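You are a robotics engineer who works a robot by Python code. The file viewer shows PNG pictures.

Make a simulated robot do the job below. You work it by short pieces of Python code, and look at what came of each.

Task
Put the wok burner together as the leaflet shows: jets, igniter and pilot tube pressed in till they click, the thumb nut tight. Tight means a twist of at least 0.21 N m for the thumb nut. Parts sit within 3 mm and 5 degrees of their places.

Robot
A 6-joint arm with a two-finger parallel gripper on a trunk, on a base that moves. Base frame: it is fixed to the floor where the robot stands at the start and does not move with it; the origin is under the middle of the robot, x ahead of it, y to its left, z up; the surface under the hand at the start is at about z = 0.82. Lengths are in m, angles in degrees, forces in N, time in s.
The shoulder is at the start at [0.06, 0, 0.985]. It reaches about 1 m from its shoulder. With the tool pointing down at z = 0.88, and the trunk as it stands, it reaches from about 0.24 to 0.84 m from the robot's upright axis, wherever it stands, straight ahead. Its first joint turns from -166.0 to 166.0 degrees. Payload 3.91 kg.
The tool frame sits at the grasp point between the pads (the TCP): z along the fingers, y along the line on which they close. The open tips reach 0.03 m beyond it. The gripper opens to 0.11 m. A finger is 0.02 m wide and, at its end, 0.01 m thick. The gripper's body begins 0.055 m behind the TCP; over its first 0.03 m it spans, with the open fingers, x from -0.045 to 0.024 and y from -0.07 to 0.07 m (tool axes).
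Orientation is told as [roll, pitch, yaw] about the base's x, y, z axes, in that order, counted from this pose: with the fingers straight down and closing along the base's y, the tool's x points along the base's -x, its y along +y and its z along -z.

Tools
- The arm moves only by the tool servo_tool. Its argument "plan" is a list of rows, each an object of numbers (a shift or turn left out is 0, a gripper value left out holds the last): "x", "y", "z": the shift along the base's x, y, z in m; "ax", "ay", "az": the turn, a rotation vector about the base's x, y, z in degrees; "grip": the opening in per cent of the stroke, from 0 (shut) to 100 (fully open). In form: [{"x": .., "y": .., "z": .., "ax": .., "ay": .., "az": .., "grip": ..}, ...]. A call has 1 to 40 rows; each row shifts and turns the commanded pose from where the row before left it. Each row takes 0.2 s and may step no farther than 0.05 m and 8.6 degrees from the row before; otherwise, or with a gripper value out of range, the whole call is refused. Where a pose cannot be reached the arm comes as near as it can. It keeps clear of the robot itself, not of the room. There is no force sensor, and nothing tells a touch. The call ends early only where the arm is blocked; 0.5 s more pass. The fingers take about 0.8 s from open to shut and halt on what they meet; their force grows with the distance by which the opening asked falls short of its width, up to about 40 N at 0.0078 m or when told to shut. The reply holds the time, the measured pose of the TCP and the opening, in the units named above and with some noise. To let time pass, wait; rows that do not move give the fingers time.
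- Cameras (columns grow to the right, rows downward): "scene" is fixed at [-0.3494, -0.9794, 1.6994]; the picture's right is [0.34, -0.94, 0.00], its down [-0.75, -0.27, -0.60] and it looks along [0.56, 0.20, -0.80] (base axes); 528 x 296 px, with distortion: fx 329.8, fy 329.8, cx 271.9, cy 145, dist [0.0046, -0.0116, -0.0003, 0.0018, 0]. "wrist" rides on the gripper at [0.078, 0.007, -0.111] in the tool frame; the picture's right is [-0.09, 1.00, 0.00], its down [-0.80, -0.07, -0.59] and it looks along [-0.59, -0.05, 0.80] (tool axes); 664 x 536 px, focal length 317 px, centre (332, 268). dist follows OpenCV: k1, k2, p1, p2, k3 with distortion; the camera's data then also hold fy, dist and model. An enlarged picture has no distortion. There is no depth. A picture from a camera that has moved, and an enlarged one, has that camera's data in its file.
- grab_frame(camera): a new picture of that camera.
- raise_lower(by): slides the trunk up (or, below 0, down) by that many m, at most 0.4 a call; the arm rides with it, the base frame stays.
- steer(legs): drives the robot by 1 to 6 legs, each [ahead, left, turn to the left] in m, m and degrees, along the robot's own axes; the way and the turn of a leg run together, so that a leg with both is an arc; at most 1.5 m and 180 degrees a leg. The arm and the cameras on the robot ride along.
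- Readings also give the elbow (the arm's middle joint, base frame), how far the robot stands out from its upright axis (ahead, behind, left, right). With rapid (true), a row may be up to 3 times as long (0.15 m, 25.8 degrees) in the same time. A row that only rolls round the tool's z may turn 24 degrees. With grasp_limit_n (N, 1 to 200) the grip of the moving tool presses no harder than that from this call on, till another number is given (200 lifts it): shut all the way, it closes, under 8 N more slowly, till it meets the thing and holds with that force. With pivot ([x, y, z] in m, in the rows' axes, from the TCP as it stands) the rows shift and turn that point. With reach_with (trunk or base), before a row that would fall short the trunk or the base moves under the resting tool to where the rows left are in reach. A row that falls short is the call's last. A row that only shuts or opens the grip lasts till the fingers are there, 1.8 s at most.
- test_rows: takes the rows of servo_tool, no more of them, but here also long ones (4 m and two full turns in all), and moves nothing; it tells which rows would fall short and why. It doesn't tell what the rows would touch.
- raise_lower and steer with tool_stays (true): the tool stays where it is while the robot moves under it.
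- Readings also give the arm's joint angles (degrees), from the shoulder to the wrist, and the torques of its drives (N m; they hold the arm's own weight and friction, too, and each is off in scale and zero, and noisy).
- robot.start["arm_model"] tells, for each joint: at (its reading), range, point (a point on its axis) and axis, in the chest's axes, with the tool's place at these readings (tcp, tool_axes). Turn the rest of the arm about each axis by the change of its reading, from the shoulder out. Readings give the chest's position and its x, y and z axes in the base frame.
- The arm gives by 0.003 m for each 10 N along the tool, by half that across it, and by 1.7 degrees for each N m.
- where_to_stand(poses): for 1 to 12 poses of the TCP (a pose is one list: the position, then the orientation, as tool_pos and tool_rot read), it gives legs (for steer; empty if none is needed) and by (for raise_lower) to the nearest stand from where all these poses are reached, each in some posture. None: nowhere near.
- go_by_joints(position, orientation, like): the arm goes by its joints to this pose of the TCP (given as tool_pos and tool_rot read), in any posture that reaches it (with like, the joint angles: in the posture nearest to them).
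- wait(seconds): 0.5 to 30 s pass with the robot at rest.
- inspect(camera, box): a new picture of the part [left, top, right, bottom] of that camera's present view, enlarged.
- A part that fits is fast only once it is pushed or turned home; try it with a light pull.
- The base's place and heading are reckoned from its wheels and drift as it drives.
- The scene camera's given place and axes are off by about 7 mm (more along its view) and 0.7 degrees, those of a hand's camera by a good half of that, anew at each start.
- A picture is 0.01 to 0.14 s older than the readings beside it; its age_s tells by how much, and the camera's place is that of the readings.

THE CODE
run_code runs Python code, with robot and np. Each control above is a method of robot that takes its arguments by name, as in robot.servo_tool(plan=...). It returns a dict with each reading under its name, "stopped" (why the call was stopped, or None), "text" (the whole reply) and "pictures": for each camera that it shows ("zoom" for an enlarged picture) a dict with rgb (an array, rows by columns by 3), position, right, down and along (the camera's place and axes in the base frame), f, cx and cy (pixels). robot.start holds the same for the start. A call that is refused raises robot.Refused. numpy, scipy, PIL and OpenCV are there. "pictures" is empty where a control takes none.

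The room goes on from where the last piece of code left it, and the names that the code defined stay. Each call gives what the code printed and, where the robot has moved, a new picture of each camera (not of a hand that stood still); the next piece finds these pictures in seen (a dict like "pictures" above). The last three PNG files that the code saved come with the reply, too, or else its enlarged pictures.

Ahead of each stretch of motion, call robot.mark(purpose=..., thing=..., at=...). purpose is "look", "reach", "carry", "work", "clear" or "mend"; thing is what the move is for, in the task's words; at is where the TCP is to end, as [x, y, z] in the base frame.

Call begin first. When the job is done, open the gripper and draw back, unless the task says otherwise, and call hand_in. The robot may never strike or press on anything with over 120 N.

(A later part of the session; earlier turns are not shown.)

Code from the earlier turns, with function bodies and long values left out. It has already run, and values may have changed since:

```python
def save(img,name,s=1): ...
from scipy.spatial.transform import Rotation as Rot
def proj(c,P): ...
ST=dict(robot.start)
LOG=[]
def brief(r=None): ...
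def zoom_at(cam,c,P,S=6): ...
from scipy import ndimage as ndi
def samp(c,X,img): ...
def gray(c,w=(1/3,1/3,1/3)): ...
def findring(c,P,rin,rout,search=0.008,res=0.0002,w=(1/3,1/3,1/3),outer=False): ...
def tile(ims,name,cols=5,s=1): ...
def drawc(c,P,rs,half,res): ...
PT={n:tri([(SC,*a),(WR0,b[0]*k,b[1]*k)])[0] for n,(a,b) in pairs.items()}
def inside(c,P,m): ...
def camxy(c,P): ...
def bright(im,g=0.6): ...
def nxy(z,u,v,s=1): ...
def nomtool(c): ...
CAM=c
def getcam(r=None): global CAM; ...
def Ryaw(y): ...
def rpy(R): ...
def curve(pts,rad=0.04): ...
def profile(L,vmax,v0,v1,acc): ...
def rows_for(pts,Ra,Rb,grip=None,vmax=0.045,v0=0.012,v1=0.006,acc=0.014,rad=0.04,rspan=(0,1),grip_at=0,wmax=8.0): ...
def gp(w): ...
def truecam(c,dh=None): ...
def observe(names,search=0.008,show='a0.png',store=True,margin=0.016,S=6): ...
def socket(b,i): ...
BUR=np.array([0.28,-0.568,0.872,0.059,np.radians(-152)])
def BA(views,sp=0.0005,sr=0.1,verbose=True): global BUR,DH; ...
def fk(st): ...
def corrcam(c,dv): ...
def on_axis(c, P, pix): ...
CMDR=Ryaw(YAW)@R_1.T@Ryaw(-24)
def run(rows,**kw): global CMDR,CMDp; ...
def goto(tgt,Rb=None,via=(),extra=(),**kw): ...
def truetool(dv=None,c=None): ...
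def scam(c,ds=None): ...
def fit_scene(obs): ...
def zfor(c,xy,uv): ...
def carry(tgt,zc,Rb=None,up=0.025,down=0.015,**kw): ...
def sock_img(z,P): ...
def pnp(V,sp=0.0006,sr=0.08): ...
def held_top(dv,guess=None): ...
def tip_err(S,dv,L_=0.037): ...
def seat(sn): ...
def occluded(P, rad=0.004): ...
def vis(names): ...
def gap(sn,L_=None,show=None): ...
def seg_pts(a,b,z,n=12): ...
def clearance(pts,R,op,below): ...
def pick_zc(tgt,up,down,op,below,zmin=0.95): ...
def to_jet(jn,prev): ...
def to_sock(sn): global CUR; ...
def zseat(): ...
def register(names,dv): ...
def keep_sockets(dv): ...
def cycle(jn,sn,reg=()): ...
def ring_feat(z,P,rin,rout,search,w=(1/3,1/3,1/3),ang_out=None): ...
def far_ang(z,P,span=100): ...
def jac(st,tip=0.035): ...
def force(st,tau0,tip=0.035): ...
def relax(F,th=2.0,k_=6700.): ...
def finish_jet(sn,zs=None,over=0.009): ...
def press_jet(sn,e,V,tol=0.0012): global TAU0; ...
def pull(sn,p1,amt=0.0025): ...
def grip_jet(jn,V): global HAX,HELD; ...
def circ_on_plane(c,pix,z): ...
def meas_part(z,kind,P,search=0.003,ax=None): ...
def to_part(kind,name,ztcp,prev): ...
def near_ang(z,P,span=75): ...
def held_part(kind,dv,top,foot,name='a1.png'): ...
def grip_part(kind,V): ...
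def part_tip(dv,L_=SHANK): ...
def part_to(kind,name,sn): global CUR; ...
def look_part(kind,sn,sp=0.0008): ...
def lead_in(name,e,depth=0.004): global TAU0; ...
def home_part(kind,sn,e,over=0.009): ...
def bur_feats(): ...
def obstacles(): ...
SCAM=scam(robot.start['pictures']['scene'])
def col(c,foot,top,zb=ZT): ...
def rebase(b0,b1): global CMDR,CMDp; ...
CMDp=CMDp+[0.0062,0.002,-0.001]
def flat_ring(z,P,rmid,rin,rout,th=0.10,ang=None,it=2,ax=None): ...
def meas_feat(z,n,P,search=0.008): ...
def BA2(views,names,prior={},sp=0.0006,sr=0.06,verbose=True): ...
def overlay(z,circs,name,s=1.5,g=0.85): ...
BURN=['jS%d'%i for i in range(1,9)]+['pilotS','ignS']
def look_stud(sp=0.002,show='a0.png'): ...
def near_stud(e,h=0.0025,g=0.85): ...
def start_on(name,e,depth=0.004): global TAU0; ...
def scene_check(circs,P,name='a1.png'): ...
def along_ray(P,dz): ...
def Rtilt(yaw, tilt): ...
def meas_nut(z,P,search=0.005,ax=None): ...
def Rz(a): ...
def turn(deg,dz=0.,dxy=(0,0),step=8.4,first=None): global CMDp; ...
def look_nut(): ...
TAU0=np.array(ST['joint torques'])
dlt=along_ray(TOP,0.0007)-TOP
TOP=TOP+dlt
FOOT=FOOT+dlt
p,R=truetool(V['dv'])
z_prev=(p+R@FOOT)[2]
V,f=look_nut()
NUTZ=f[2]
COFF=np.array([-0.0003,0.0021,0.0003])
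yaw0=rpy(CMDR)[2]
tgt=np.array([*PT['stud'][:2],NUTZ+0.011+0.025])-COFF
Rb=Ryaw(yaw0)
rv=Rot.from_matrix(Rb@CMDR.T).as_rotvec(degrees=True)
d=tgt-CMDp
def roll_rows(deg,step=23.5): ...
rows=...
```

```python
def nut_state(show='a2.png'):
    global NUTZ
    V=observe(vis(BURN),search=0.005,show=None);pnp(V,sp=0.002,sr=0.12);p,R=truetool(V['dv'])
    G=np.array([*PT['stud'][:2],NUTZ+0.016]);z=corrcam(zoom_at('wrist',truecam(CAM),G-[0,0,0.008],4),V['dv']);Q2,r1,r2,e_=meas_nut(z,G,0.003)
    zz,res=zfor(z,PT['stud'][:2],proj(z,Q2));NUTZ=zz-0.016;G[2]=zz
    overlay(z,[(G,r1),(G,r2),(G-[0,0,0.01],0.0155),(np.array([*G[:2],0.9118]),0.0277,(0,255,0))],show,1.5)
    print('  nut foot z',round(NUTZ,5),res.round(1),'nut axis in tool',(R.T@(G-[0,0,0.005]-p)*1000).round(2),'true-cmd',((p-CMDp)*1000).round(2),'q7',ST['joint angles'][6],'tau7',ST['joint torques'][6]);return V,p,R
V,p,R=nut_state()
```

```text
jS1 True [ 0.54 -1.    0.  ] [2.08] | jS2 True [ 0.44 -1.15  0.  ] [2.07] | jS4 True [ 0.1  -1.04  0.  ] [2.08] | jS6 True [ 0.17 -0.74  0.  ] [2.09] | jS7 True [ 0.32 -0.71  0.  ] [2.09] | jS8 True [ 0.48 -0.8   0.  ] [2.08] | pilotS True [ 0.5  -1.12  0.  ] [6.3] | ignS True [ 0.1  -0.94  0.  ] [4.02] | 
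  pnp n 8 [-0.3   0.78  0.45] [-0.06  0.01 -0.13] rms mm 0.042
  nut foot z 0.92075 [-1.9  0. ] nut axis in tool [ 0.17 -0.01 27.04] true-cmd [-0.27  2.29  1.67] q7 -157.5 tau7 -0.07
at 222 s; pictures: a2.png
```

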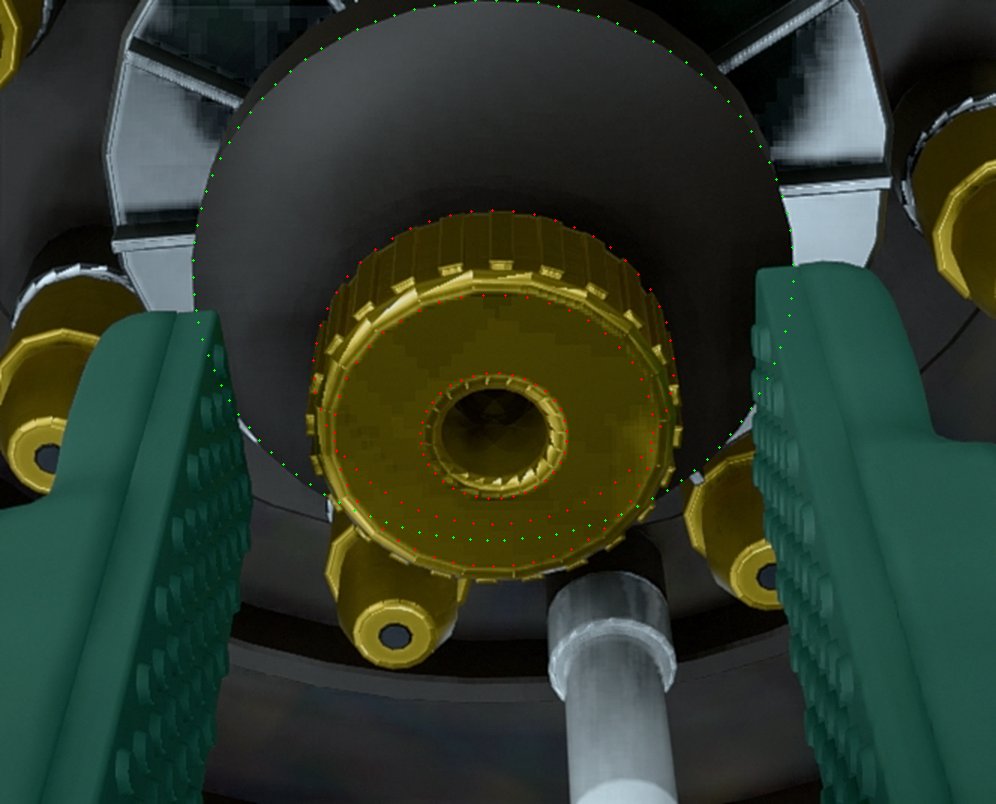

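```python
run([dict(y=-0.0006,z=-0.0028),dict(grip=0)],grasp_limit_n=18);print(ST['joint torques'])
run(roll_rows(-320));z0=NUTZ;NUTZ-=0.001;V,p,R=nut_state();print('down',(z0-NUTZ)*1000)
```

```text
[2 rows t=223.5] cmd [ 0.2886 -0.5706  0.9543] meas-cmd [-1.3  2.4  2.4] [0.  1.6 1.8] rot [ 0.16  0.07 -0.19] open 0.0293 tau [0.8, -24.2, -0.78, -7.67, -0.88, -0.39, -0.1]
[0.8, -24.2, -0.78, -7.67, -0.88, -0.39, -0.1]
[15 rows t=226.9] cmd [ 0.2886 -0.5706  0.9543] meas-cmd [-1.2  1.1  0.9] [ 0.1 -0.3  0.3] rot [ 0.04 -0.15 -0.15] open 0.0286 tau [0.19, -24.3, -0.59, -7.22, -0.74, 0.29, -0.2]
jS1 True [-1.96 -0.07  0.  ] [2.09] | jS3 True [-0.6  -0.25  0.  ] [2.09] | jS5 True [-0.78 -1.67  0.  ] [2.08] | jS6 True [-1.52 -1.85  0.  ] [2.09] | jS7 True [-2.15 -1.45  0.  ] [2.1] | jS8 True [-2.33 -0.72  0.  ] [2.09] | pilotS True [-1.99  0.62  0.  ] [6.35] | 
  pnp n 7 [ 1.15  1.04 -0.53] [ 0.02 -0.08  0.9 ] rms mm 0.031
  nut foot z 0.91048 [-3.7 -0. ] nut axis in tool [-0.7  -0.02 33.22] true-cmd [-0.01  2.12  0.38] q7 162.4 tau7 -0.2
down 10.27254906821784
at 227 s; pictures: scene, wrist, a2.png
```

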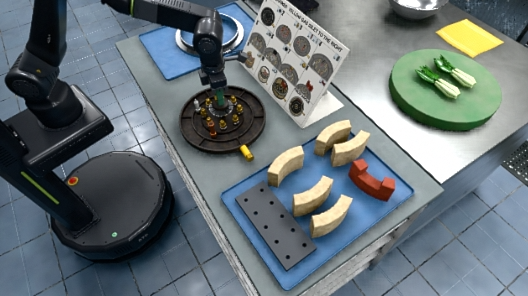

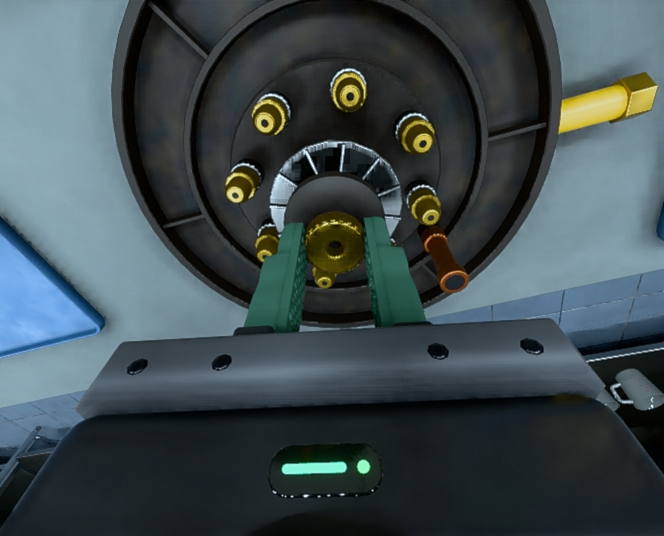

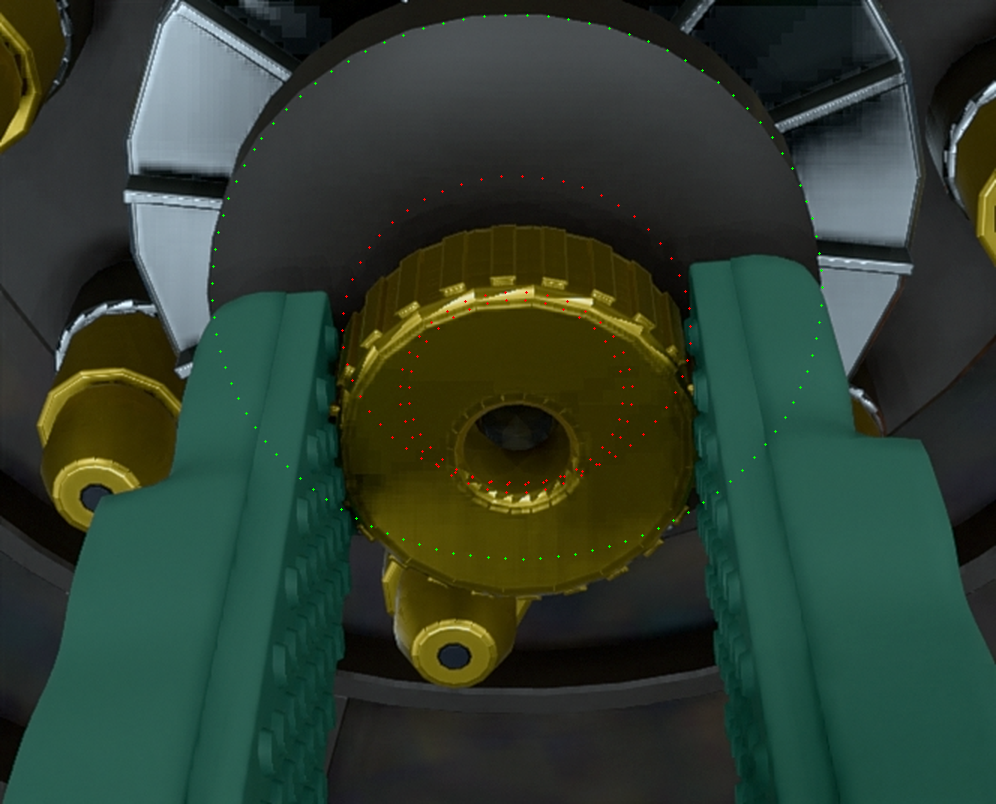

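```python
def burner_check(names=None):
    zs=scam(zoom_at('scene',SCAM,np.array([*BUR[:2],0.885])));out=[]
    for n in names or ['jS%d'%i for i in range(1,9)]:
        Q_,s_=findring(zs,PT[n],0.002,0.0045,search=0.002,res=0.00005)
        if s_>25: out.append((n,((Q_-PT[n])[:2]*1000).round(2).tolist()))
    print(out);return zs
zs=burner_check()
def nut_z(z,z0):
    g=ndi.gaussian_filter(z['rgb'].astype(float)@np.array([1,0,-1.]),0.8);C=np.array([*PT['stud'][:2],z0+0.006]);a=np.radians(near_ang(z,C,45))
    D=np.stack([np.cos(a),np.sin(a),0*a],1);dz=np.linspace(-0.004,0.004,161)
    v=samp(z,C+0.0153*D[:,None,:]+dz[None,:,None]*np.array([0,0,1.]),g);gr=np.gradient(ndi.gaussian_filter1d(v,2,axis=1),axis=1)
    return z0+float(np.median(dz[gr.argmax(1)]))
def nut_state(show='a2.png'):
    global NUTZ
    V=observe(vis(BURN),search=0.005,show=None);pnp(V,sp=0.002,sr=0.3);p,R=truetool(V['dv'])
    G=np.array([*PT['stud'][:2],NUTZ+0.016]);z=corrcam(zoom_at('wrist',truecam(CAM),G-[0,0,0.008],4),V['dv'])
    NUTZ=nut_z(z,NUTZ);G[2]=NUTZ+0.016
    overlay(z,[(G,0.0057),(G,0.0135),(G-[0,0,0.01],0.0153),(np.array([*G[:2],0.9118]),0.0277,(0,255,0))],show,1.5)
    print('  nut foot z',round(NUTZ,5),'nut axis in tool',(R.T@(G-[0,0,0.005]-p)*1000).round(2),'true-cmd',((p-CMDp)*1000).round(2),'q7',ST['joint angles'][6],'tau7',ST['joint torques'][6]);return V,p,R
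NUTZ=0.9197;print(CAM['position'],CAM['right']);getcam();print(CAM['position'],CAM['right']);V,p,R=nut_state()
```

```text
[('jS1', [0.2, 0.1]), ('jS2', [0.2, 0.2]), ('jS3', [0.2, 0.2]), ('jS4', [0.25, 0.2]), ('jS6', [0.35, 0.2]), ('jS7', [0.3, 0.1]), ('jS8', [0.3, 0.0])]
[ 0.3309 -0.6351  1.0666] [-0.8313 -0.5559 -0.003 ]
[ 0.3309 -0.6351  1.0666] [-0.8313 -0.5559 -0.003 ]
jS1 True [-1.96 -0.07  0.  ] [2.09] | jS3 True [-0.6  -0.24  0.  ] [2.09] | jS5 True [-0.78 -1.67  0.  ] [2.08] | jS6 True [-1.52 -1.85  0.  ] [2.09] | jS7 True [-2.15 -1.45  0.  ] [2.1] | jS8 True [-2.33 -0.72  0.  ] [2.09] | pilotS True [-1.99  0.62  0.  ] [6.35] | 
  pnp n 7 [ 1.1   1.04 -0.5 ] [ 0.01 -0.13  0.9 ] rms mm 0.027
  nut foot z 0.9194 nut axis in tool [-0.66 -0.08 24.32] true-cmd [-0.06  2.12  0.41] q7 162.4 tau7 -0.2
at 227 s; pictures: a2.png
```

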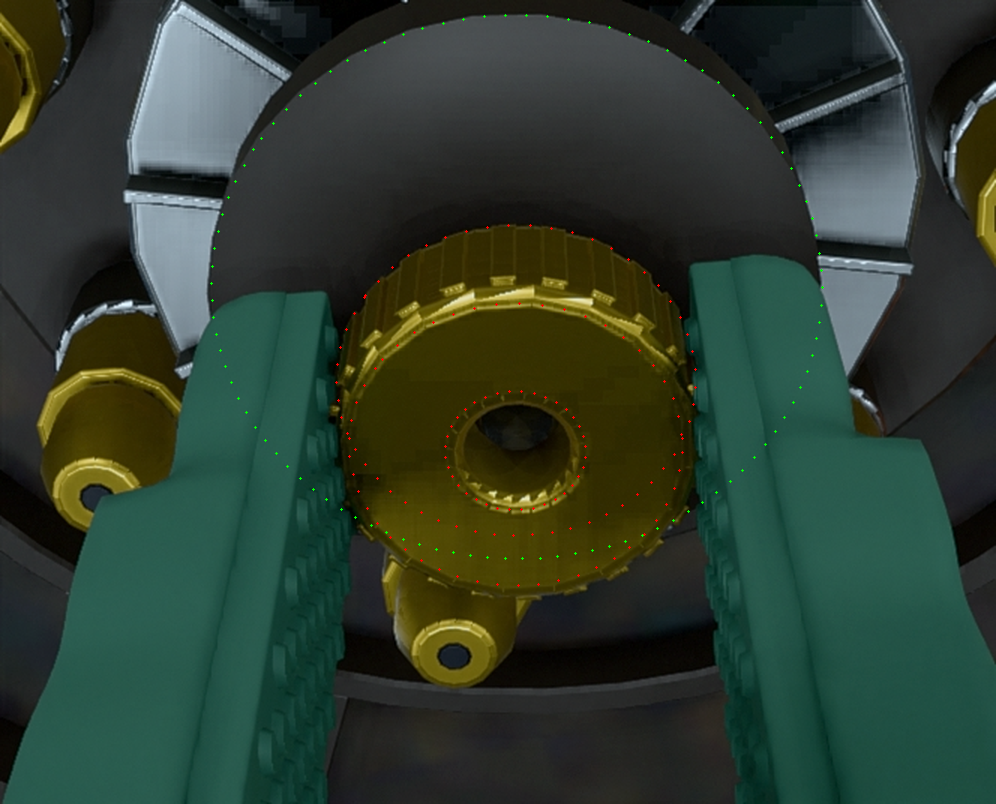

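```python
def stroke(back,fwd,dz=-0.0012):
    run([dict(grip=gp(0.041)),dict(z=dz)]+roll_rows(back)+[dict(grip=0)])
    run(roll_rows(-fwd)+[dict()])
z0=NUTZ;stroke(320,320);NUTZ-=0.0013;V,p,R=nut_state();print('down',(z0-NUTZ)*1000)
```

```text
[18 rows t=232.2] cmd [ 0.2886 -0.5706  0.9531] meas-cmd [-0.7  0.1  0.5] [ 0.2 -0.7  1. ] rot [-0.1   0.23  0.18] open 0.0291 tau [-1.71, -23.67, -0.49, -8.68, -0.16, -0.12, -0.08]
[16 rows t=236.1] cmd [ 0.2886 -0.5706  0.9531] meas-cmd [-0.8 -1.  -0.4] [-0.1 -0.7 -0.4] rot [ 0.11 -0.1   0.04] open 0.0291 tau [-0.11, -27.23, -0.45, -10.51, -1.0, -0.33, -0.16]
jS1 True [-0.82 -2.99  0.  ] [2.08] | jS3 True [-1.08 -3.12  0.  ] [2.07] | jS5 True [-1.25 -2.95  0.  ] [2.07] | jS6 True [-1.18 -2.83  0.  ] [2.08] | jS7 True [-1.01 -2.77  0.  ] [2.09] | jS8 True [-0.85 -2.84  0.  ] [2.08] | pilotS True [-0.94 -3.08  0.  ] [6.32] | 
  pnp n 7 [1.04 2.8  0.46] [-0.02 -0.1  -0.12] rms mm 0.028
  nut foot z 0.9183 nut axis in tool [-1.09 -0.05 23.92] true-cmd [0.26 1.78 0.1 ] q7 162.3 tau7 -0.16
down 1.0999999999999899
at 236 s; pictures: scene, wrist, a2.png
```

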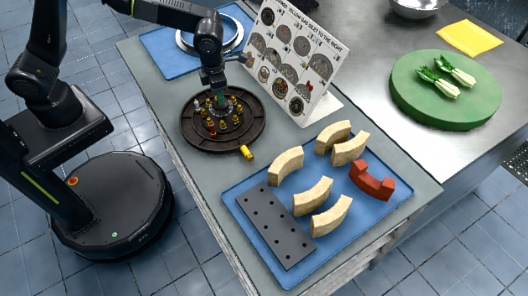

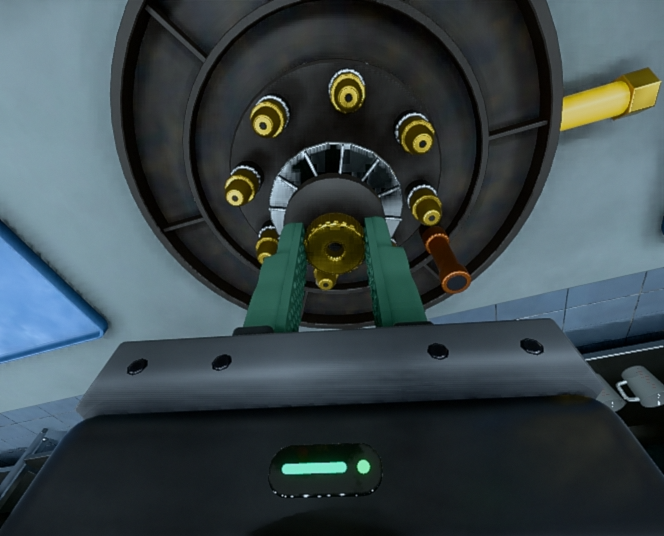

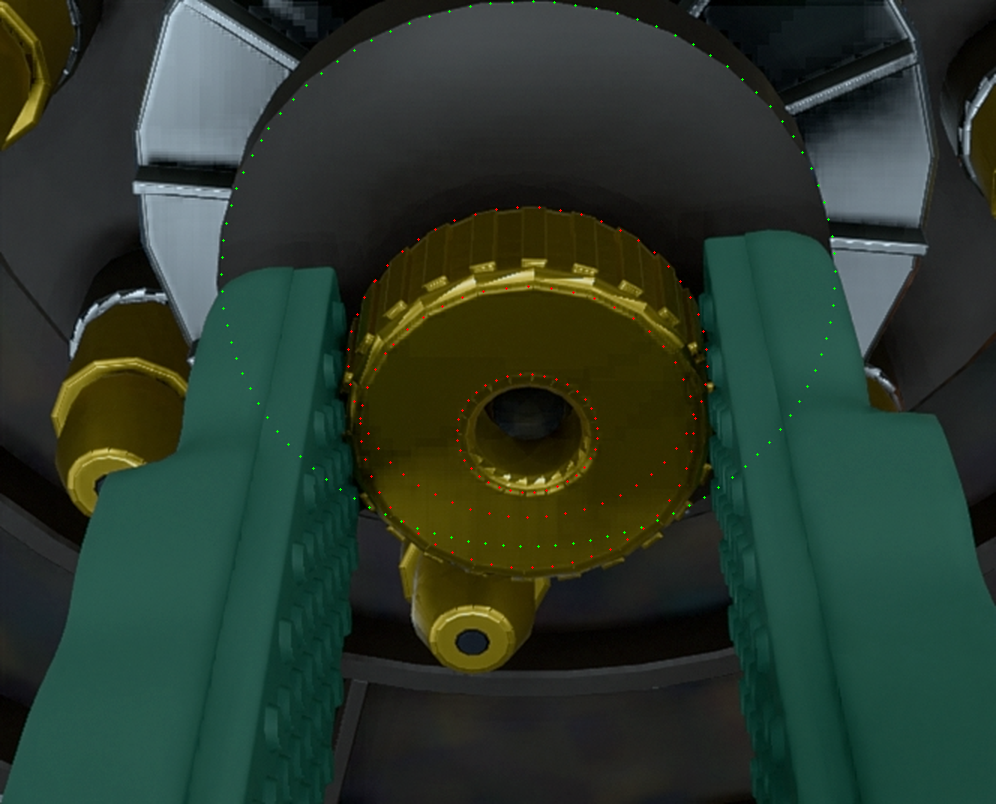

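```python
z0=NUTZ;stroke(320,180,dz=-0.0014)
if ST['joint torques'][6]<0.03: run(roll_rows(-140)+[dict()])
NUTZ-=0.001;V,p,R=nut_state();print('down',(z0-NUTZ)*1000)
```

```text
[18 rows t=241.5] cmd [ 0.2886 -0.5706  0.9517] meas-cmd [-0.9  0.4  2.1] [-1.1 -1.1  3.1] rot [-0.03  0.09  0.08] open 0.0293 tau [0.12, -24.14, -0.77, -6.31, -0.61, 0.45, -0.05]
[10 rows t=243.7] cmd [ 0.2886 -0.5706  0.9517] meas-cmd [-1.6  2.   1.8] [-0.1  0.2  2.9] rot [ 0.27 -0.    0.11] open 0.0292 tau [-0.72, -22.26, -0.52, -7.89, -0.19, -0.46, -0.09]
[8 rows t=245.5] cmd [ 0.2886 -0.5706  0.9517] meas-cmd [-0.7  0.2  1. ] [-0.9  0.2  2.5] rot [ 0.04 -0.26 -0.26] open 0.0289 tau [0.49, -23.99, -0.38, -6.89, -0.54, 0.3, 0.03]
jS1 True [-0.51 -1.97  0.  ] [2.08] | jS3 True [-0.38 -2.34  0.  ] [2.07] | jS5 True [-0.74 -2.38  0.  ] [2.07] | jS6 True [-0.86 -2.24  0.  ] [2.08] | jS7 True [-0.87 -2.07  0.  ] [2.09] | jS8 True [-0.72 -1.95  0.  ] [2.08] | pilotS True [-0.45 -1.93  0.  ] [6.3] | 
  pnp n 7 [0.75 1.87 0.54] [ 0.08 -0.03  0.12] rms mm 0.026
  nut foot z 0.9172 nut axis in tool [-0.76 -0.05 25.08] true-cmd [0.02 2.03 1.57] q7 162.4 tau7 0.03
down 1.0999999999999899
at 245 s; pictures: scene, wrist, a2.png
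```

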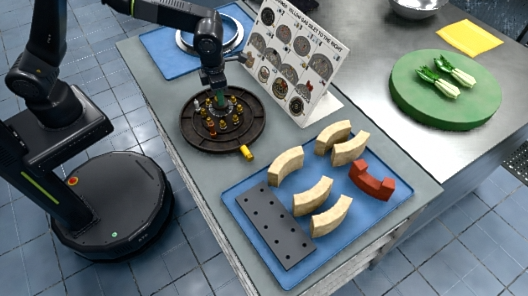

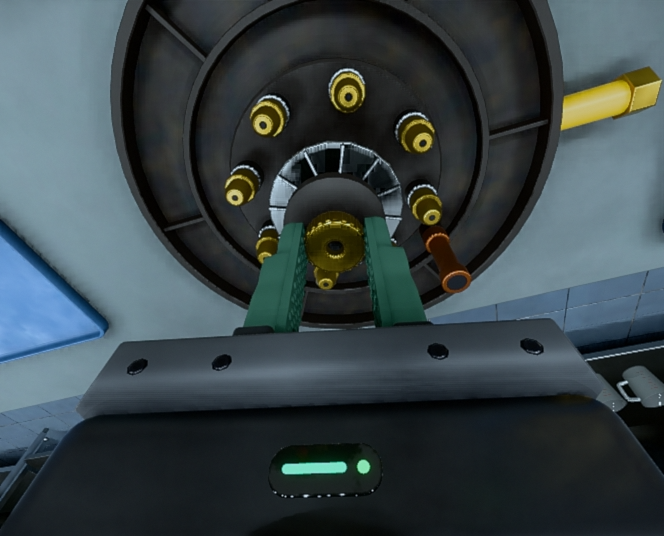

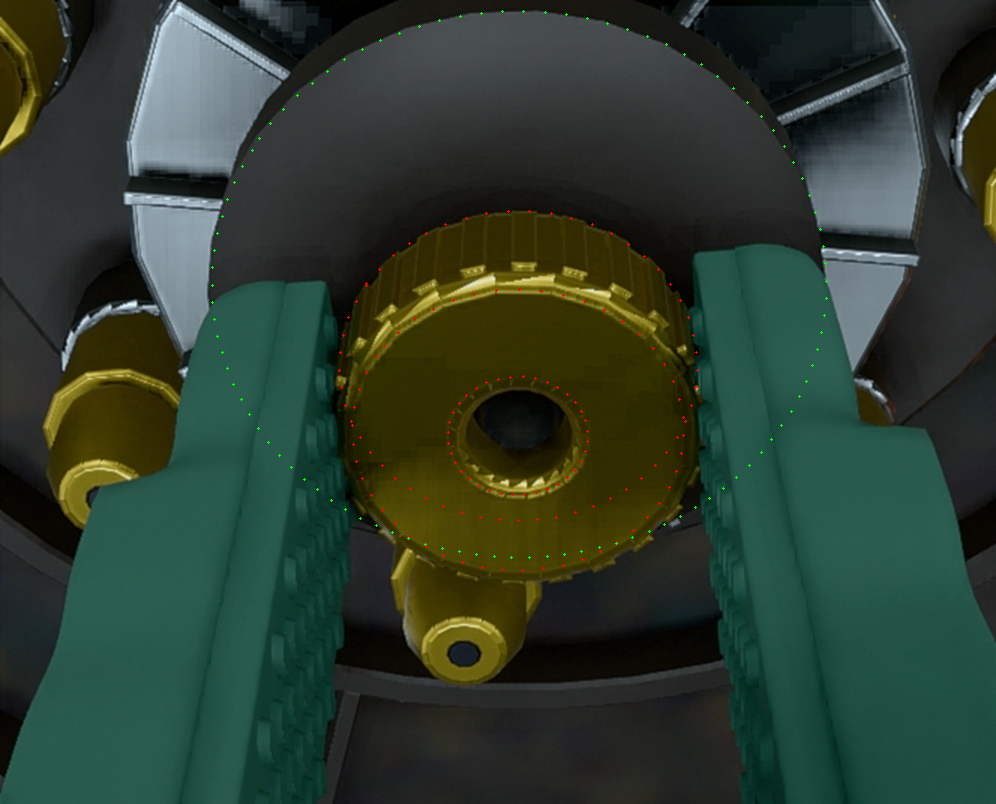

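```python
run([dict(grip=gp(0.041)),dict(z=-0.0003)]+roll_rows(190)+[dict(grip=0)])
def knurl_pic(name):
    p,R=truetool();G=np.array([*PT['stud'][:2],NUTZ+0.011])-[0,0.002,0];z=zoom_at('wrist',truecam(CAM),p+R@np.array([0,0,0.022]),5);return z['rgb']
K=[knurl_pic('k')];tq=[ST['joint torques'][6]]
for i in range(3):
    run([dict(az=-10.),dict(az=-10.)]);tq.append(ST['joint torques'][6]);K.append(knurl_pic('k'))
    if tq[-1]>0.28: break
print(tq);tile([bright(k_[60:420,100:560],0.7) for k_ in K],'a1.png',cols=2,s=1.5)
```

```text
[13 rows t=250.0] cmd [ 0.2886 -0.5706  0.9514] meas-cmd [-1.   0.3  2.9] [-0.6  0.1  3.2] rot [ 0.19  0.09 -0.27] open 0.0294 tau [-0.08, -23.67, -0.63, -6.59, -0.77, 0.36, -0.1]
[2 rows t=250.8] cmd [ 0.2886 -0.5706  0.9514] meas-cmd [-2.2  0.4  1.2] [-0.7 -0.   3.1] rot [ 0.37  0.03 -0.04] open 0.0294 tau [-1.35, -23.27, -0.43, -7.83, -0.14, 0.04, -0.18]
[2 rows t=251.6] cmd [ 0.2886 -0.5706  0.9514] meas-cmd [-1.1 -1.5  1.7] [-0.8 -0.   3.1] rot [0.15 0.07 0.05] open 0.0294 tau [-1.69, -24.33, -0.61, -7.67, -0.18, -0.12, -0.02]
[2 rows t=252.6] cmd [ 0.2886 -0.5706  0.9514] meas-cmd [-0.1 -0.3  2.3] [-1.   0.1  3. ] rot [-0.02  0.16 -0.17] open 0.0294 tau [-3.22, -24.69, -0.2, -6.66, 0.3, 0.53, -0.05]
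[-0.1, -0.18, -0.02, -0.05]
at 253 s; pictures: scene, wrist, a1.png
```

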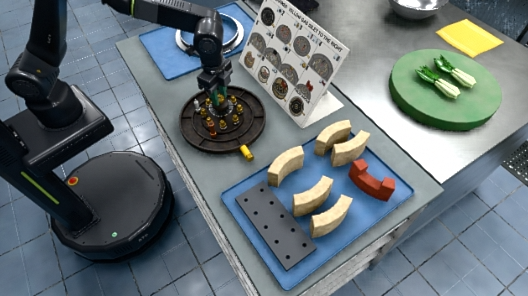

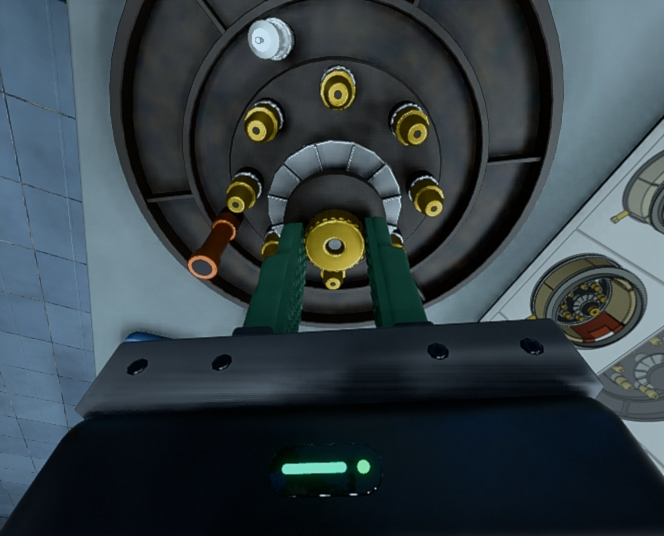

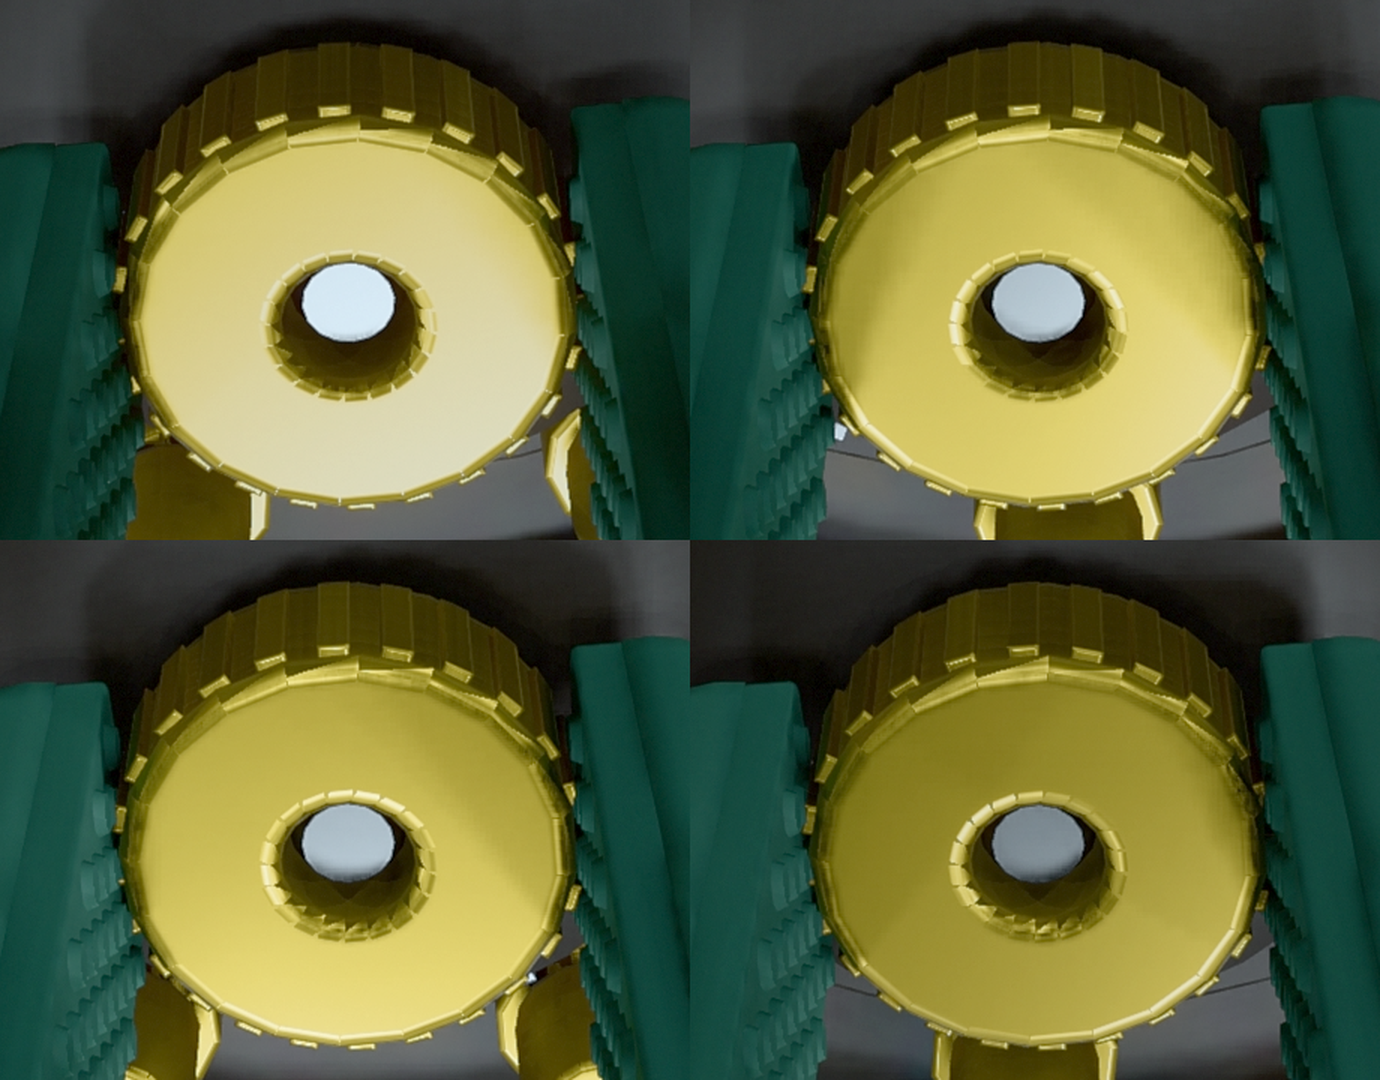

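```python
K=[K[-1]];tq=[]
for i in range(2):
    run([dict(az=-16.),dict(az=-23.),dict(az=-16.),dict(az=-10.)]);tq.append(ST['joint torques'][6]);K.append(knurl_pic('k'))
    if tq[-1]>0.15: break
print(tq);z0=NUTZ;V,p,R=nut_state();print('down',(z0-NUTZ)*1000);tile([bright(k_[60:420,100:560],0.7) for k_ in K],'a1.png',cols=2,s=1.5)
```

```text
[4 rows t=253.7] cmd [ 0.2886 -0.5706  0.9514] meas-cmd [-1.9  1.6  1.3] [-1.4  0.3  2.8] rot [ 0.29 -0.08 -0.19] open 0.0294 tau [-1.14, -23.71, -0.66, -8.36, -0.13, -0.01, -0.18]
[4 rows t=255.2] cmd [ 0.2886 -0.5706  0.9514] meas-cmd [-1.9  0.4  1.3] [-1.2  0.7  2.6] rot [-0.01 -0.08 -0.13] open 0.0294 tau [-0.42, -24.15, -0.37, -8.2, -0.91, -0.42, -0.04]
[-0.18, -0.04]
jS1 True [-1.57 -2.3   0.  ] [2.08] | jS3 True [-1.68 -2.44  0.  ] [2.08] | jS5 True [-1.83 -2.37  0.  ] [2.08] | jS6 True [-1.8  -2.25  0.  ] [2.09] | jS7 True [-1.71 -2.19  0.  ] [2.09] | jS8 True [-1.61 -2.22  0.  ] [2.08] | pilotS True [-1.71 -2.31  0.  ] [6.33] | 
  pnp n 7 [1.64 2.15 0.32] [ 0.04 -0.12 -0.06] rms mm 0.029
  nut foot z 0.9165 nut axis in tool [-0.19 -0.04 25.56] true-cmd [-0.3   2.51  1.64] q7 162.4 tau7 -0.04
down 0.7000000000000339
at 255 s; pictures: scene, wrist, a2.png, a1.png
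```

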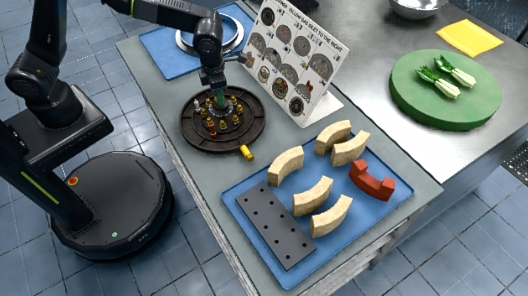

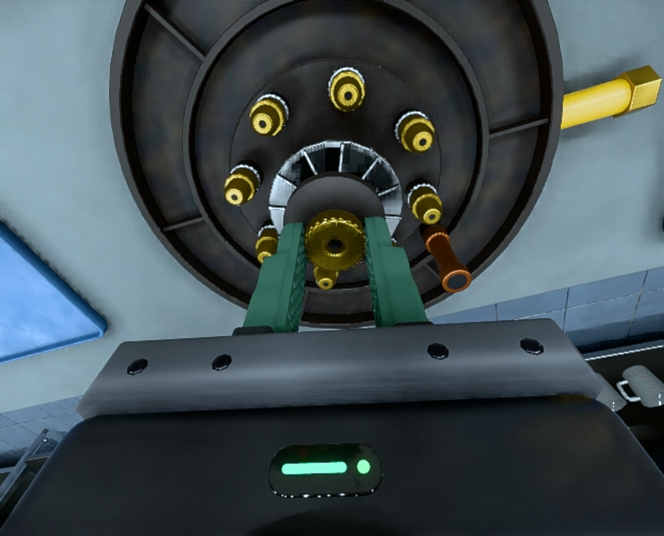

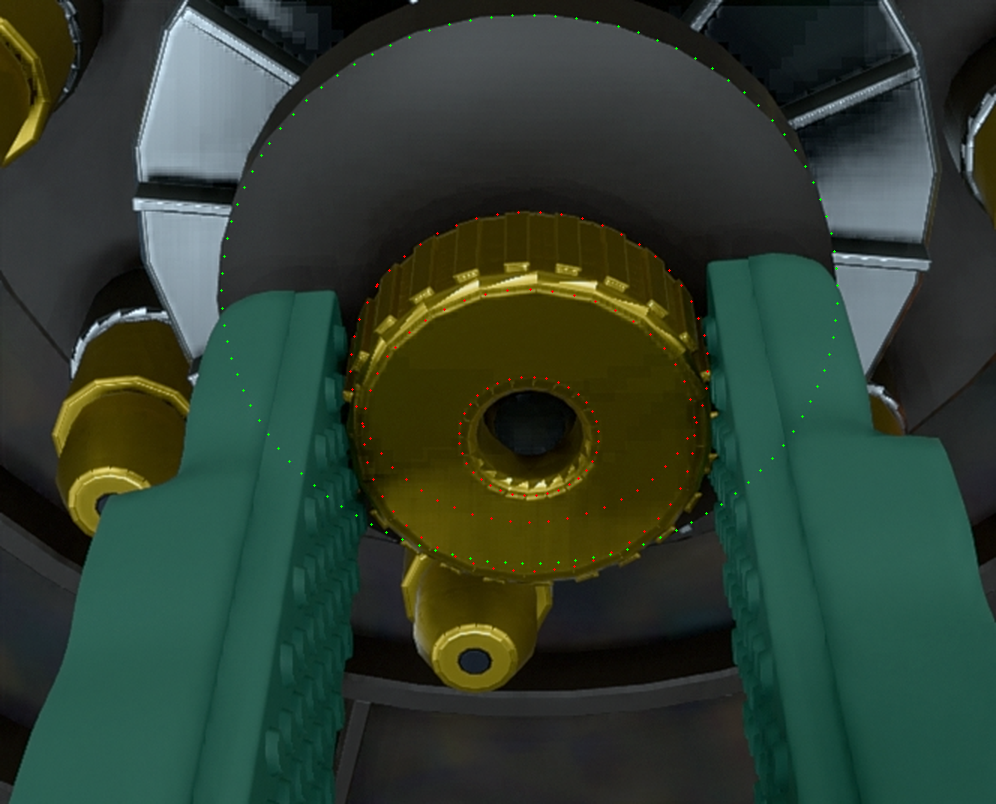

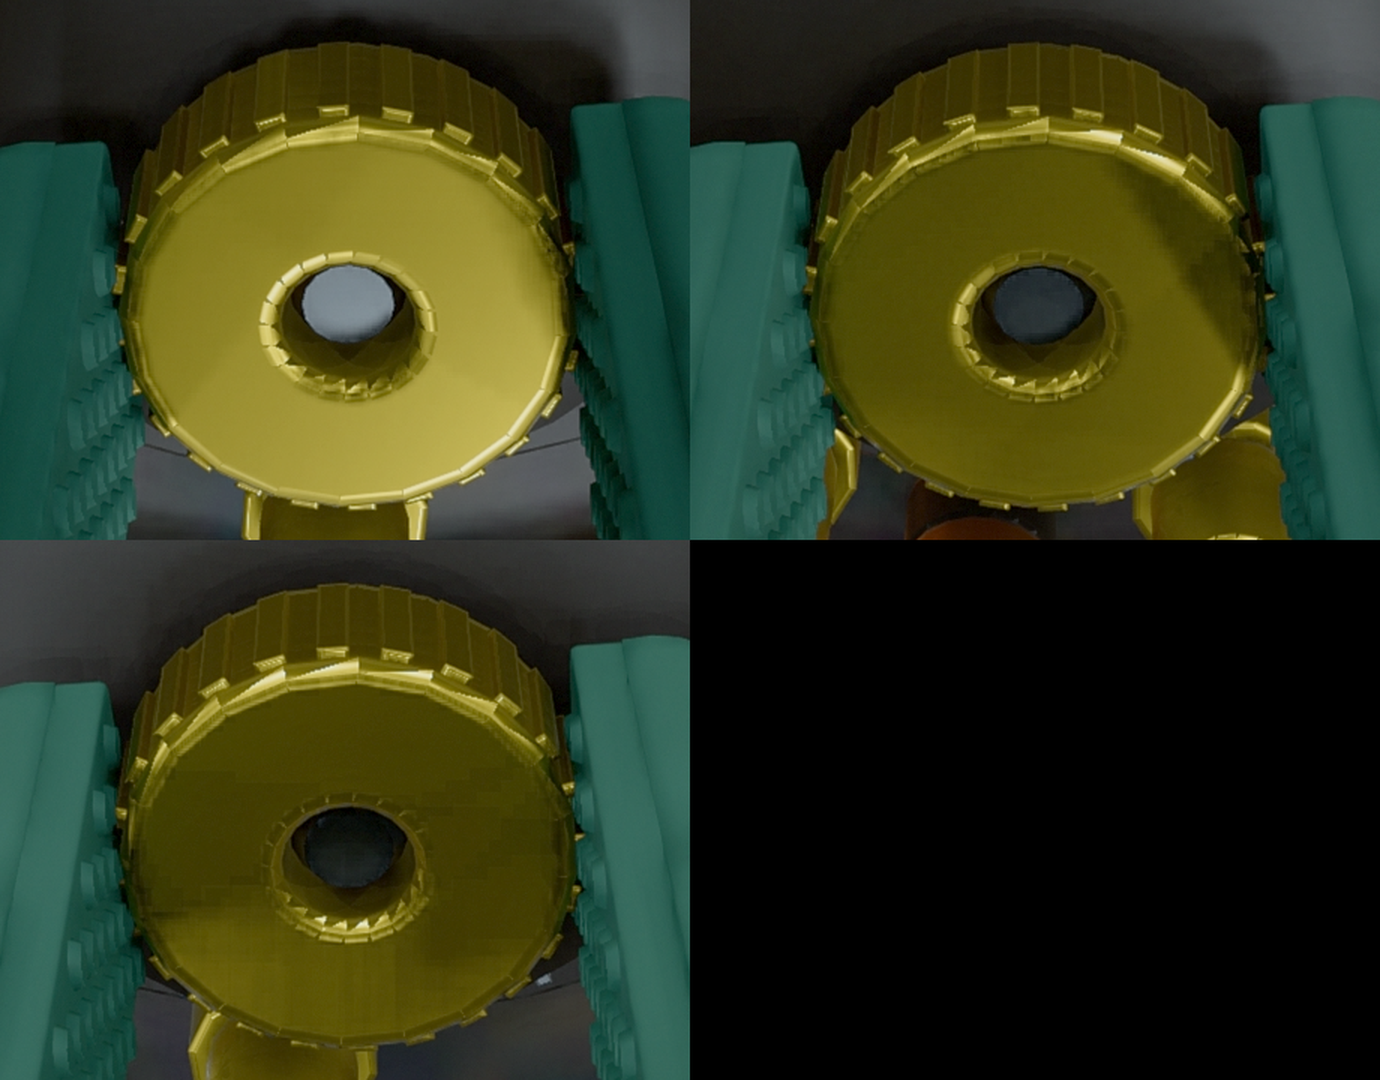

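```python
import inspect as _i
robot.mark(purpose='work',thing='thumb nut',at=[0.2886,-0.5706,0.9509])
run([dict(grip=gp(0.041)),dict(z=-0.0005)]+roll_rows(280)+[dict(grip=0)])
TQ=[ST['joint torques'][6]]
K0=knurl_pic('k')
for i in range(6):
    r=run(roll_rows(-45,step=23.5))
    TQ.append(r['joint torques'][6])
    if r['joint torques'][6]>0.15 or r['stopped']: break
print(TQ); brief()
nut_state()
```

```text
[16 rows t=260.2] cmd [ 0.2886 -0.5706  0.9509] meas-cmd [-0.7  1.5  0.8] [-1.3 -0.   1.3] rot [0.14 0.24 0.04] open 0.029 tau [-1.69, -23.92, -0.34, -9.46, -0.54, -0.76, -0.11]
[3 rows t=261.2] cmd [ 0.2886 -0.5706  0.9509] meas-cmd [-0.3  0.1  0.8] [-1.2 -0.2  1.2] rot [ 0.09  0.29 -0.2 ] open 0.029 tau [-0.23, -23.62, -0.61, -8.51, -0.93, -0.39, -0.18]
[3 rows t=262.2] cmd [ 0.2886 -0.5706  0.9509] meas-cmd [ 0.2 -1.   0.9] [-1.3 -0.5  1. ] rot [ 0.37  0.23 -0.19] open 0.0287 tau [0.33, -23.79, -0.6, -8.47, -0.89, -0.15, -0.11]
[3 rows t=263.1] cmd [ 0.2886 -0.5706  0.9509] meas-cmd [-1.7 -1.3 -0.3] [-1.5 -0.5  0.9] rot [ 0.09 -0.04 -0.33] open 0.0287 tau [-1.74, -24.56, -0.64, -7.05, -0.16, 0.2, -0.14]
[3 rows t=264.1] cmd [ 0.2886 -0.5706  0.9509] meas-cmd [-1.7 -0.4 -1.2] [-1.5 -0.  -0.5] rot [ 0.24  0.21 -0.39] open 0.0286 tau [-1.46, -24.27, -0.69, -8.42, -0.2, -0.2, -0.06]
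[3 rows t=265.3] cmd [ 0.2886 -0.5706  0.9509] meas-cmd [-1.7 -0.5 -0.2] [-1.6  0.2 -0.5] rot [ 0.15 -0.09 -0.15] open 0.0286 tau [-2.04, -25.42, -0.52, -8.93, -0.32, -0.41, 0.15]
[3 rows t=266.2] cmd [ 0.2886 -0.5706  0.9509] meas-cmd [ 0.8 -1.1  0.4] [ 1.2 -1.6  1.8] rot [-0.26 -0.17  0.22] open 0.0294 tau [0.74, -24.41, -0.37, -7.93, -0.63, -0.14, 0.07]
[-0.11, -0.18, -0.11, -0.14, -0.06, 0.15, 0.07]
t 266.2 pos [0.2898, -0.5722, 0.9527] rot [0.1, 0.2, 139.2] open 0.0294 stop None
  q [44.2, 44.6, 0.0, 65.1, 0.1, 70.1, 152.2] tau [0.74, -24.41, -0.37, -7.93, -0.63, -0.14, 0.07] base [0.0795, 0.0263, -24.3] chest [0.0798, 0.0263, 0.9848]
jS1 True [-0.48 -2.12  0.  ] [2.09] | jS4 True [ 0.22 -3.21  0.  ] [2.07] | jS5 True [-0.23 -3.39  0.  ] [2.07] | jS6 True [-0.72 -3.26  0.  ] [2.09] | jS7 True [-1.01 -2.88  0.  ] [2.1] | jS8 True [-0.94 -2.39  0.  ] [2.08] | 
  pnp n 6 [0.58 2.44 0.55] [0.13 0.03 0.58] rms mm 0.009
  nut foot z 0.9158 nut axis in tool [-2.21  0.07 25.03] true-cmd [1.37 1.38 0.92] q7 152.2 tau7 0.07
at 266 s; pictures: scene, wrist, a2.png
```

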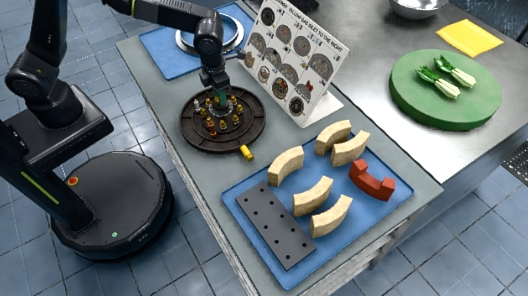

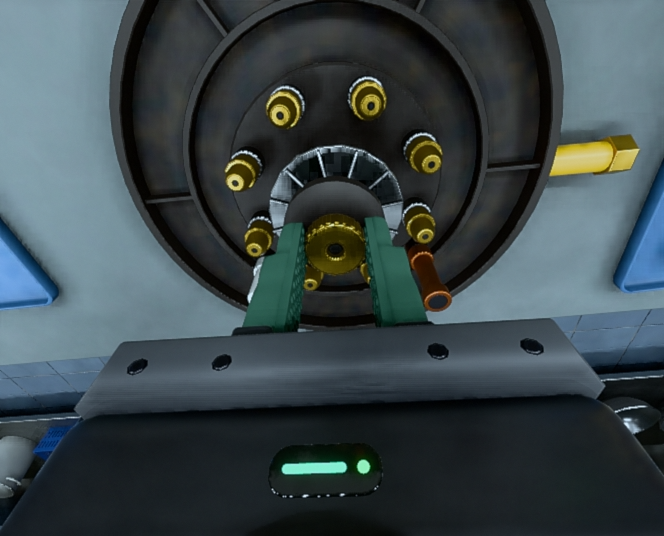

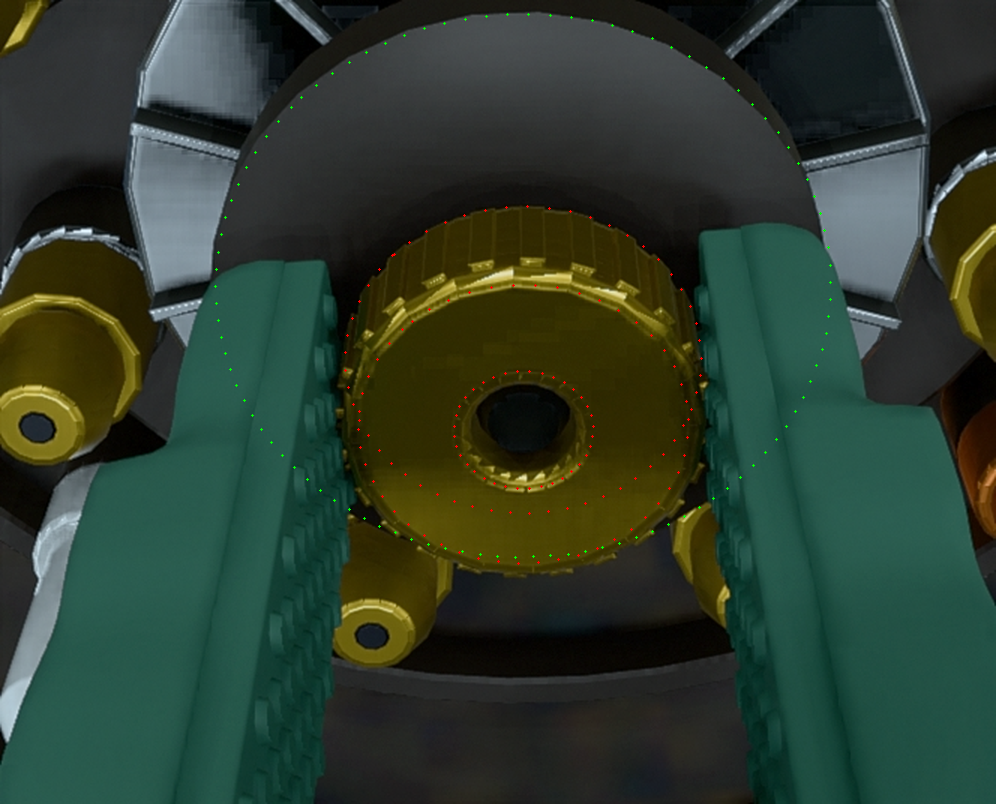

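```python
tt=[]
for i in range(12):
    r=robot.grab_frame(camera='wrist'); tt.append((r['clock'],r['joint torques'][6],r['joint angles'][6],r['opening']))
print(np.array(tt)); print(np.mean([t[1] for t in tt]))
print([ (l['clock'],l['joint torques'][6],l['joint angles'][6]) for l in LOG[-30:]])
```

```text
Traceback (most recent call last):
  File "code104", line 3, in <module>
    r=robot.grab_frame(camera='wrist'); tt.append((r['clock'],r['joint torques'][6],r['joint angles'][6],r['opening']))
                                                   ~^^^^^^^^^
KeyError: 'clock'
at 266 s; pictures: none, as the robot has not moved
```

```python
print(r.keys(), r['text'])
print([ (l['clock'],l['joint torques'][6],l['joint angles'][6]) for l in LOG[-30:]])
tt=[]
for i in range(4):
    r=robot.wait(seconds=0.5); tt.append((r['clock'],r['joint torques'][6],r['joint angles'][6],r['opening']))
print(np.array(tt)); print(np.mean([t[1] for t in tt]))
```

```text
dict_keys(['stopped', 'text', 'taken', 'pictures']) taken
[(201.3, -0.12, 7.7), (202.3, -0.11, 7.8), (207.2, -0.11, -147.0), (208.0, -0.11, -147.0), (208.8, -0.11, -146.9), (211.9, -0.16, -51.6), (214.8, -0.15, 66.5), (215.3, -0.06, 66.4), (218.3, -0.04, 150.2), (222.0, -0.07, -157.5), (223.5, -0.1, -157.4), (226.9, -0.2, 162.4), (232.2, -0.08, -157.5), (236.1, -0.16, 162.3), (241.5, -0.05, -157.6), (243.7, -0.09, 22.3), (245.5, 0.03, 162.4), (250.0, -0.1, -27.4), (250.8, -0.18, -7.6), (251.6, -0.02, 12.4), (252.6, -0.05, 32.7), (253.7, -0.18, 97.4), (255.2, -0.04, 162.4), (260.2, -0.11, -117.4), (261.2, -0.18, -72.3), (262.2, -0.11, -27.3), (263.1, -0.14, 17.8), (264.1, -0.06, 62.9), (265.3, 0.15, 107.4), (266.2, 0.07, 152.2)]
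[[266.7      0.13   152.3      0.0291]
 [267.2      0.1    152.3      0.0291]
 [267.7      0.1    152.3      0.0291]
 [268.2      0.07   152.3      0.0291]]
0.1
at 268 s; pictures: scene, wrist
```

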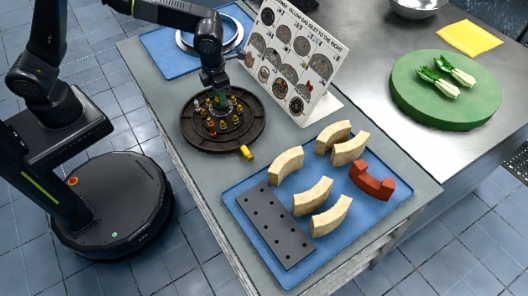

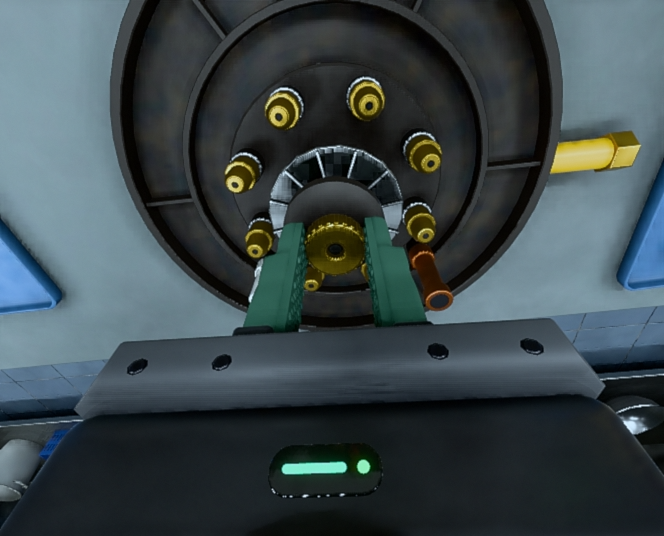

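```python
robot.mark(purpose='work',thing='thumb nut',at=[0.2886,-0.5706,0.9507])
run([dict(grip=gp(0.041))]+roll_rows(244)+[dict(grip=0),dict()],grasp_limit_n=32)
TQ=[ST['joint torques'][6]]
KS=[knurl_pic('k')]
for i in range(3):
    r=run(roll_rows(-20,step=23.5))
    TQ.append(r['joint torques'][6]);KS.append(knurl_pic('k'))
    if r['joint torques'][6]>0.3 or r['stopped']: break
print(TQ); brief()
nut_state()
save(tile(KS,2) if 'cols' not in _i.signature(tile).parameters else tile(KS,cols=2),'k.png')
```

```text
[15 rows t=272.6] cmd [ 0.2886 -0.5706  0.9509] meas-cmd [-1.4  1.1  2.4] [-0.8 -0.2  1.5] rot [-0.15  0.11  0.1 ] open 0.0281 tau [0.05, -24.1, -0.53, -8.68, -0.81, -0.08, -0.1]
[2 rows t=273.5] cmd [ 0.2886 -0.5706  0.9509] meas-cmd [-0.5  0.8  1.5] [-0.9 -0.4  1.6] rot [ 0.18  0.32 -0.04] open 0.0287 tau [0.28, -23.43, -0.11, -8.39, -0.81, -0.23, 0.13]
[2 rows t=274.2] cmd [ 0.2886 -0.5706  0.9509] meas-cmd [-0.8  0.6  1.5] [-0.9 -0.4  1.4] rot [0.34 0.28 0.71] open 0.0288 tau [1.45, -22.2, -0.43, -7.83, -0.53, -0.04, 0.24]
[2 rows t=274.9] cmd [ 0.2886 -0.5706  0.9509] meas-cmd [-1.2 -0.8  1. ] [-0.9 -0.4  1.2] rot [ 0.21  0.12 -0.12] open 0.0287 tau [0.13, -22.27, -0.37, -7.85, -0.84, -0.17, -0.05]
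[-0.1, 0.13, 0.24, -0.05]
t 274.9 pos [0.2877, -0.571, 0.9521] rot [0.1, 0.3, -37.0] open 0.0287 stop None
  q [44.2, 44.7, 0.0, 64.9, -0.1, 70.6, -31.5] tau [0.13, -22.27, -0.37, -7.85, -0.84, -0.17, -0.05] base [0.0794, 0.0263, -24.3] chest [0.0797, 0.0266, 0.9848]
jS1 True [-0.59 -3.62  0.  ] [2.09] | jS2 True [-0.48 -3.57  0.  ] [2.09] | jS3 True [-0.36 -3.61  0.  ] [2.09] | jS4 True [-0.3  -3.73  0.  ] [2.09] | jS5 True [-0.32 -3.84  0.  ] [2.08] | jS8 True [-0.62 -3.77  0.  ] [2.08] | pilotS True [-0.66 -3.59  0.  ] [6.34] | ignS True [-0.21 -3.53  0.  ] [3.99] | 
  pnp n 8 [ 0.53  3.69 -0.28] [-0.03 -0.03  0.14] rms mm 0.025
  nut foot z 0.91575 nut axis in tool [-0.53  0.04 24.86] true-cmd [-0.71  2.9   0.69] q7 -31.5 tau7 -0.05
Traceback (most recent call last):
  File "code106", line 11, in <module>
    save(tile(KS,2) if 'cols' not in _i.signature(tile).parameters else tile(KS,cols=2),'k.png')
                                                                        ~~~~^^^^^^^^^^^
TypeError: tile() missing 1 required positional argument: 'name'
at 275 s; pictures: scene, wrist, a2.png
```

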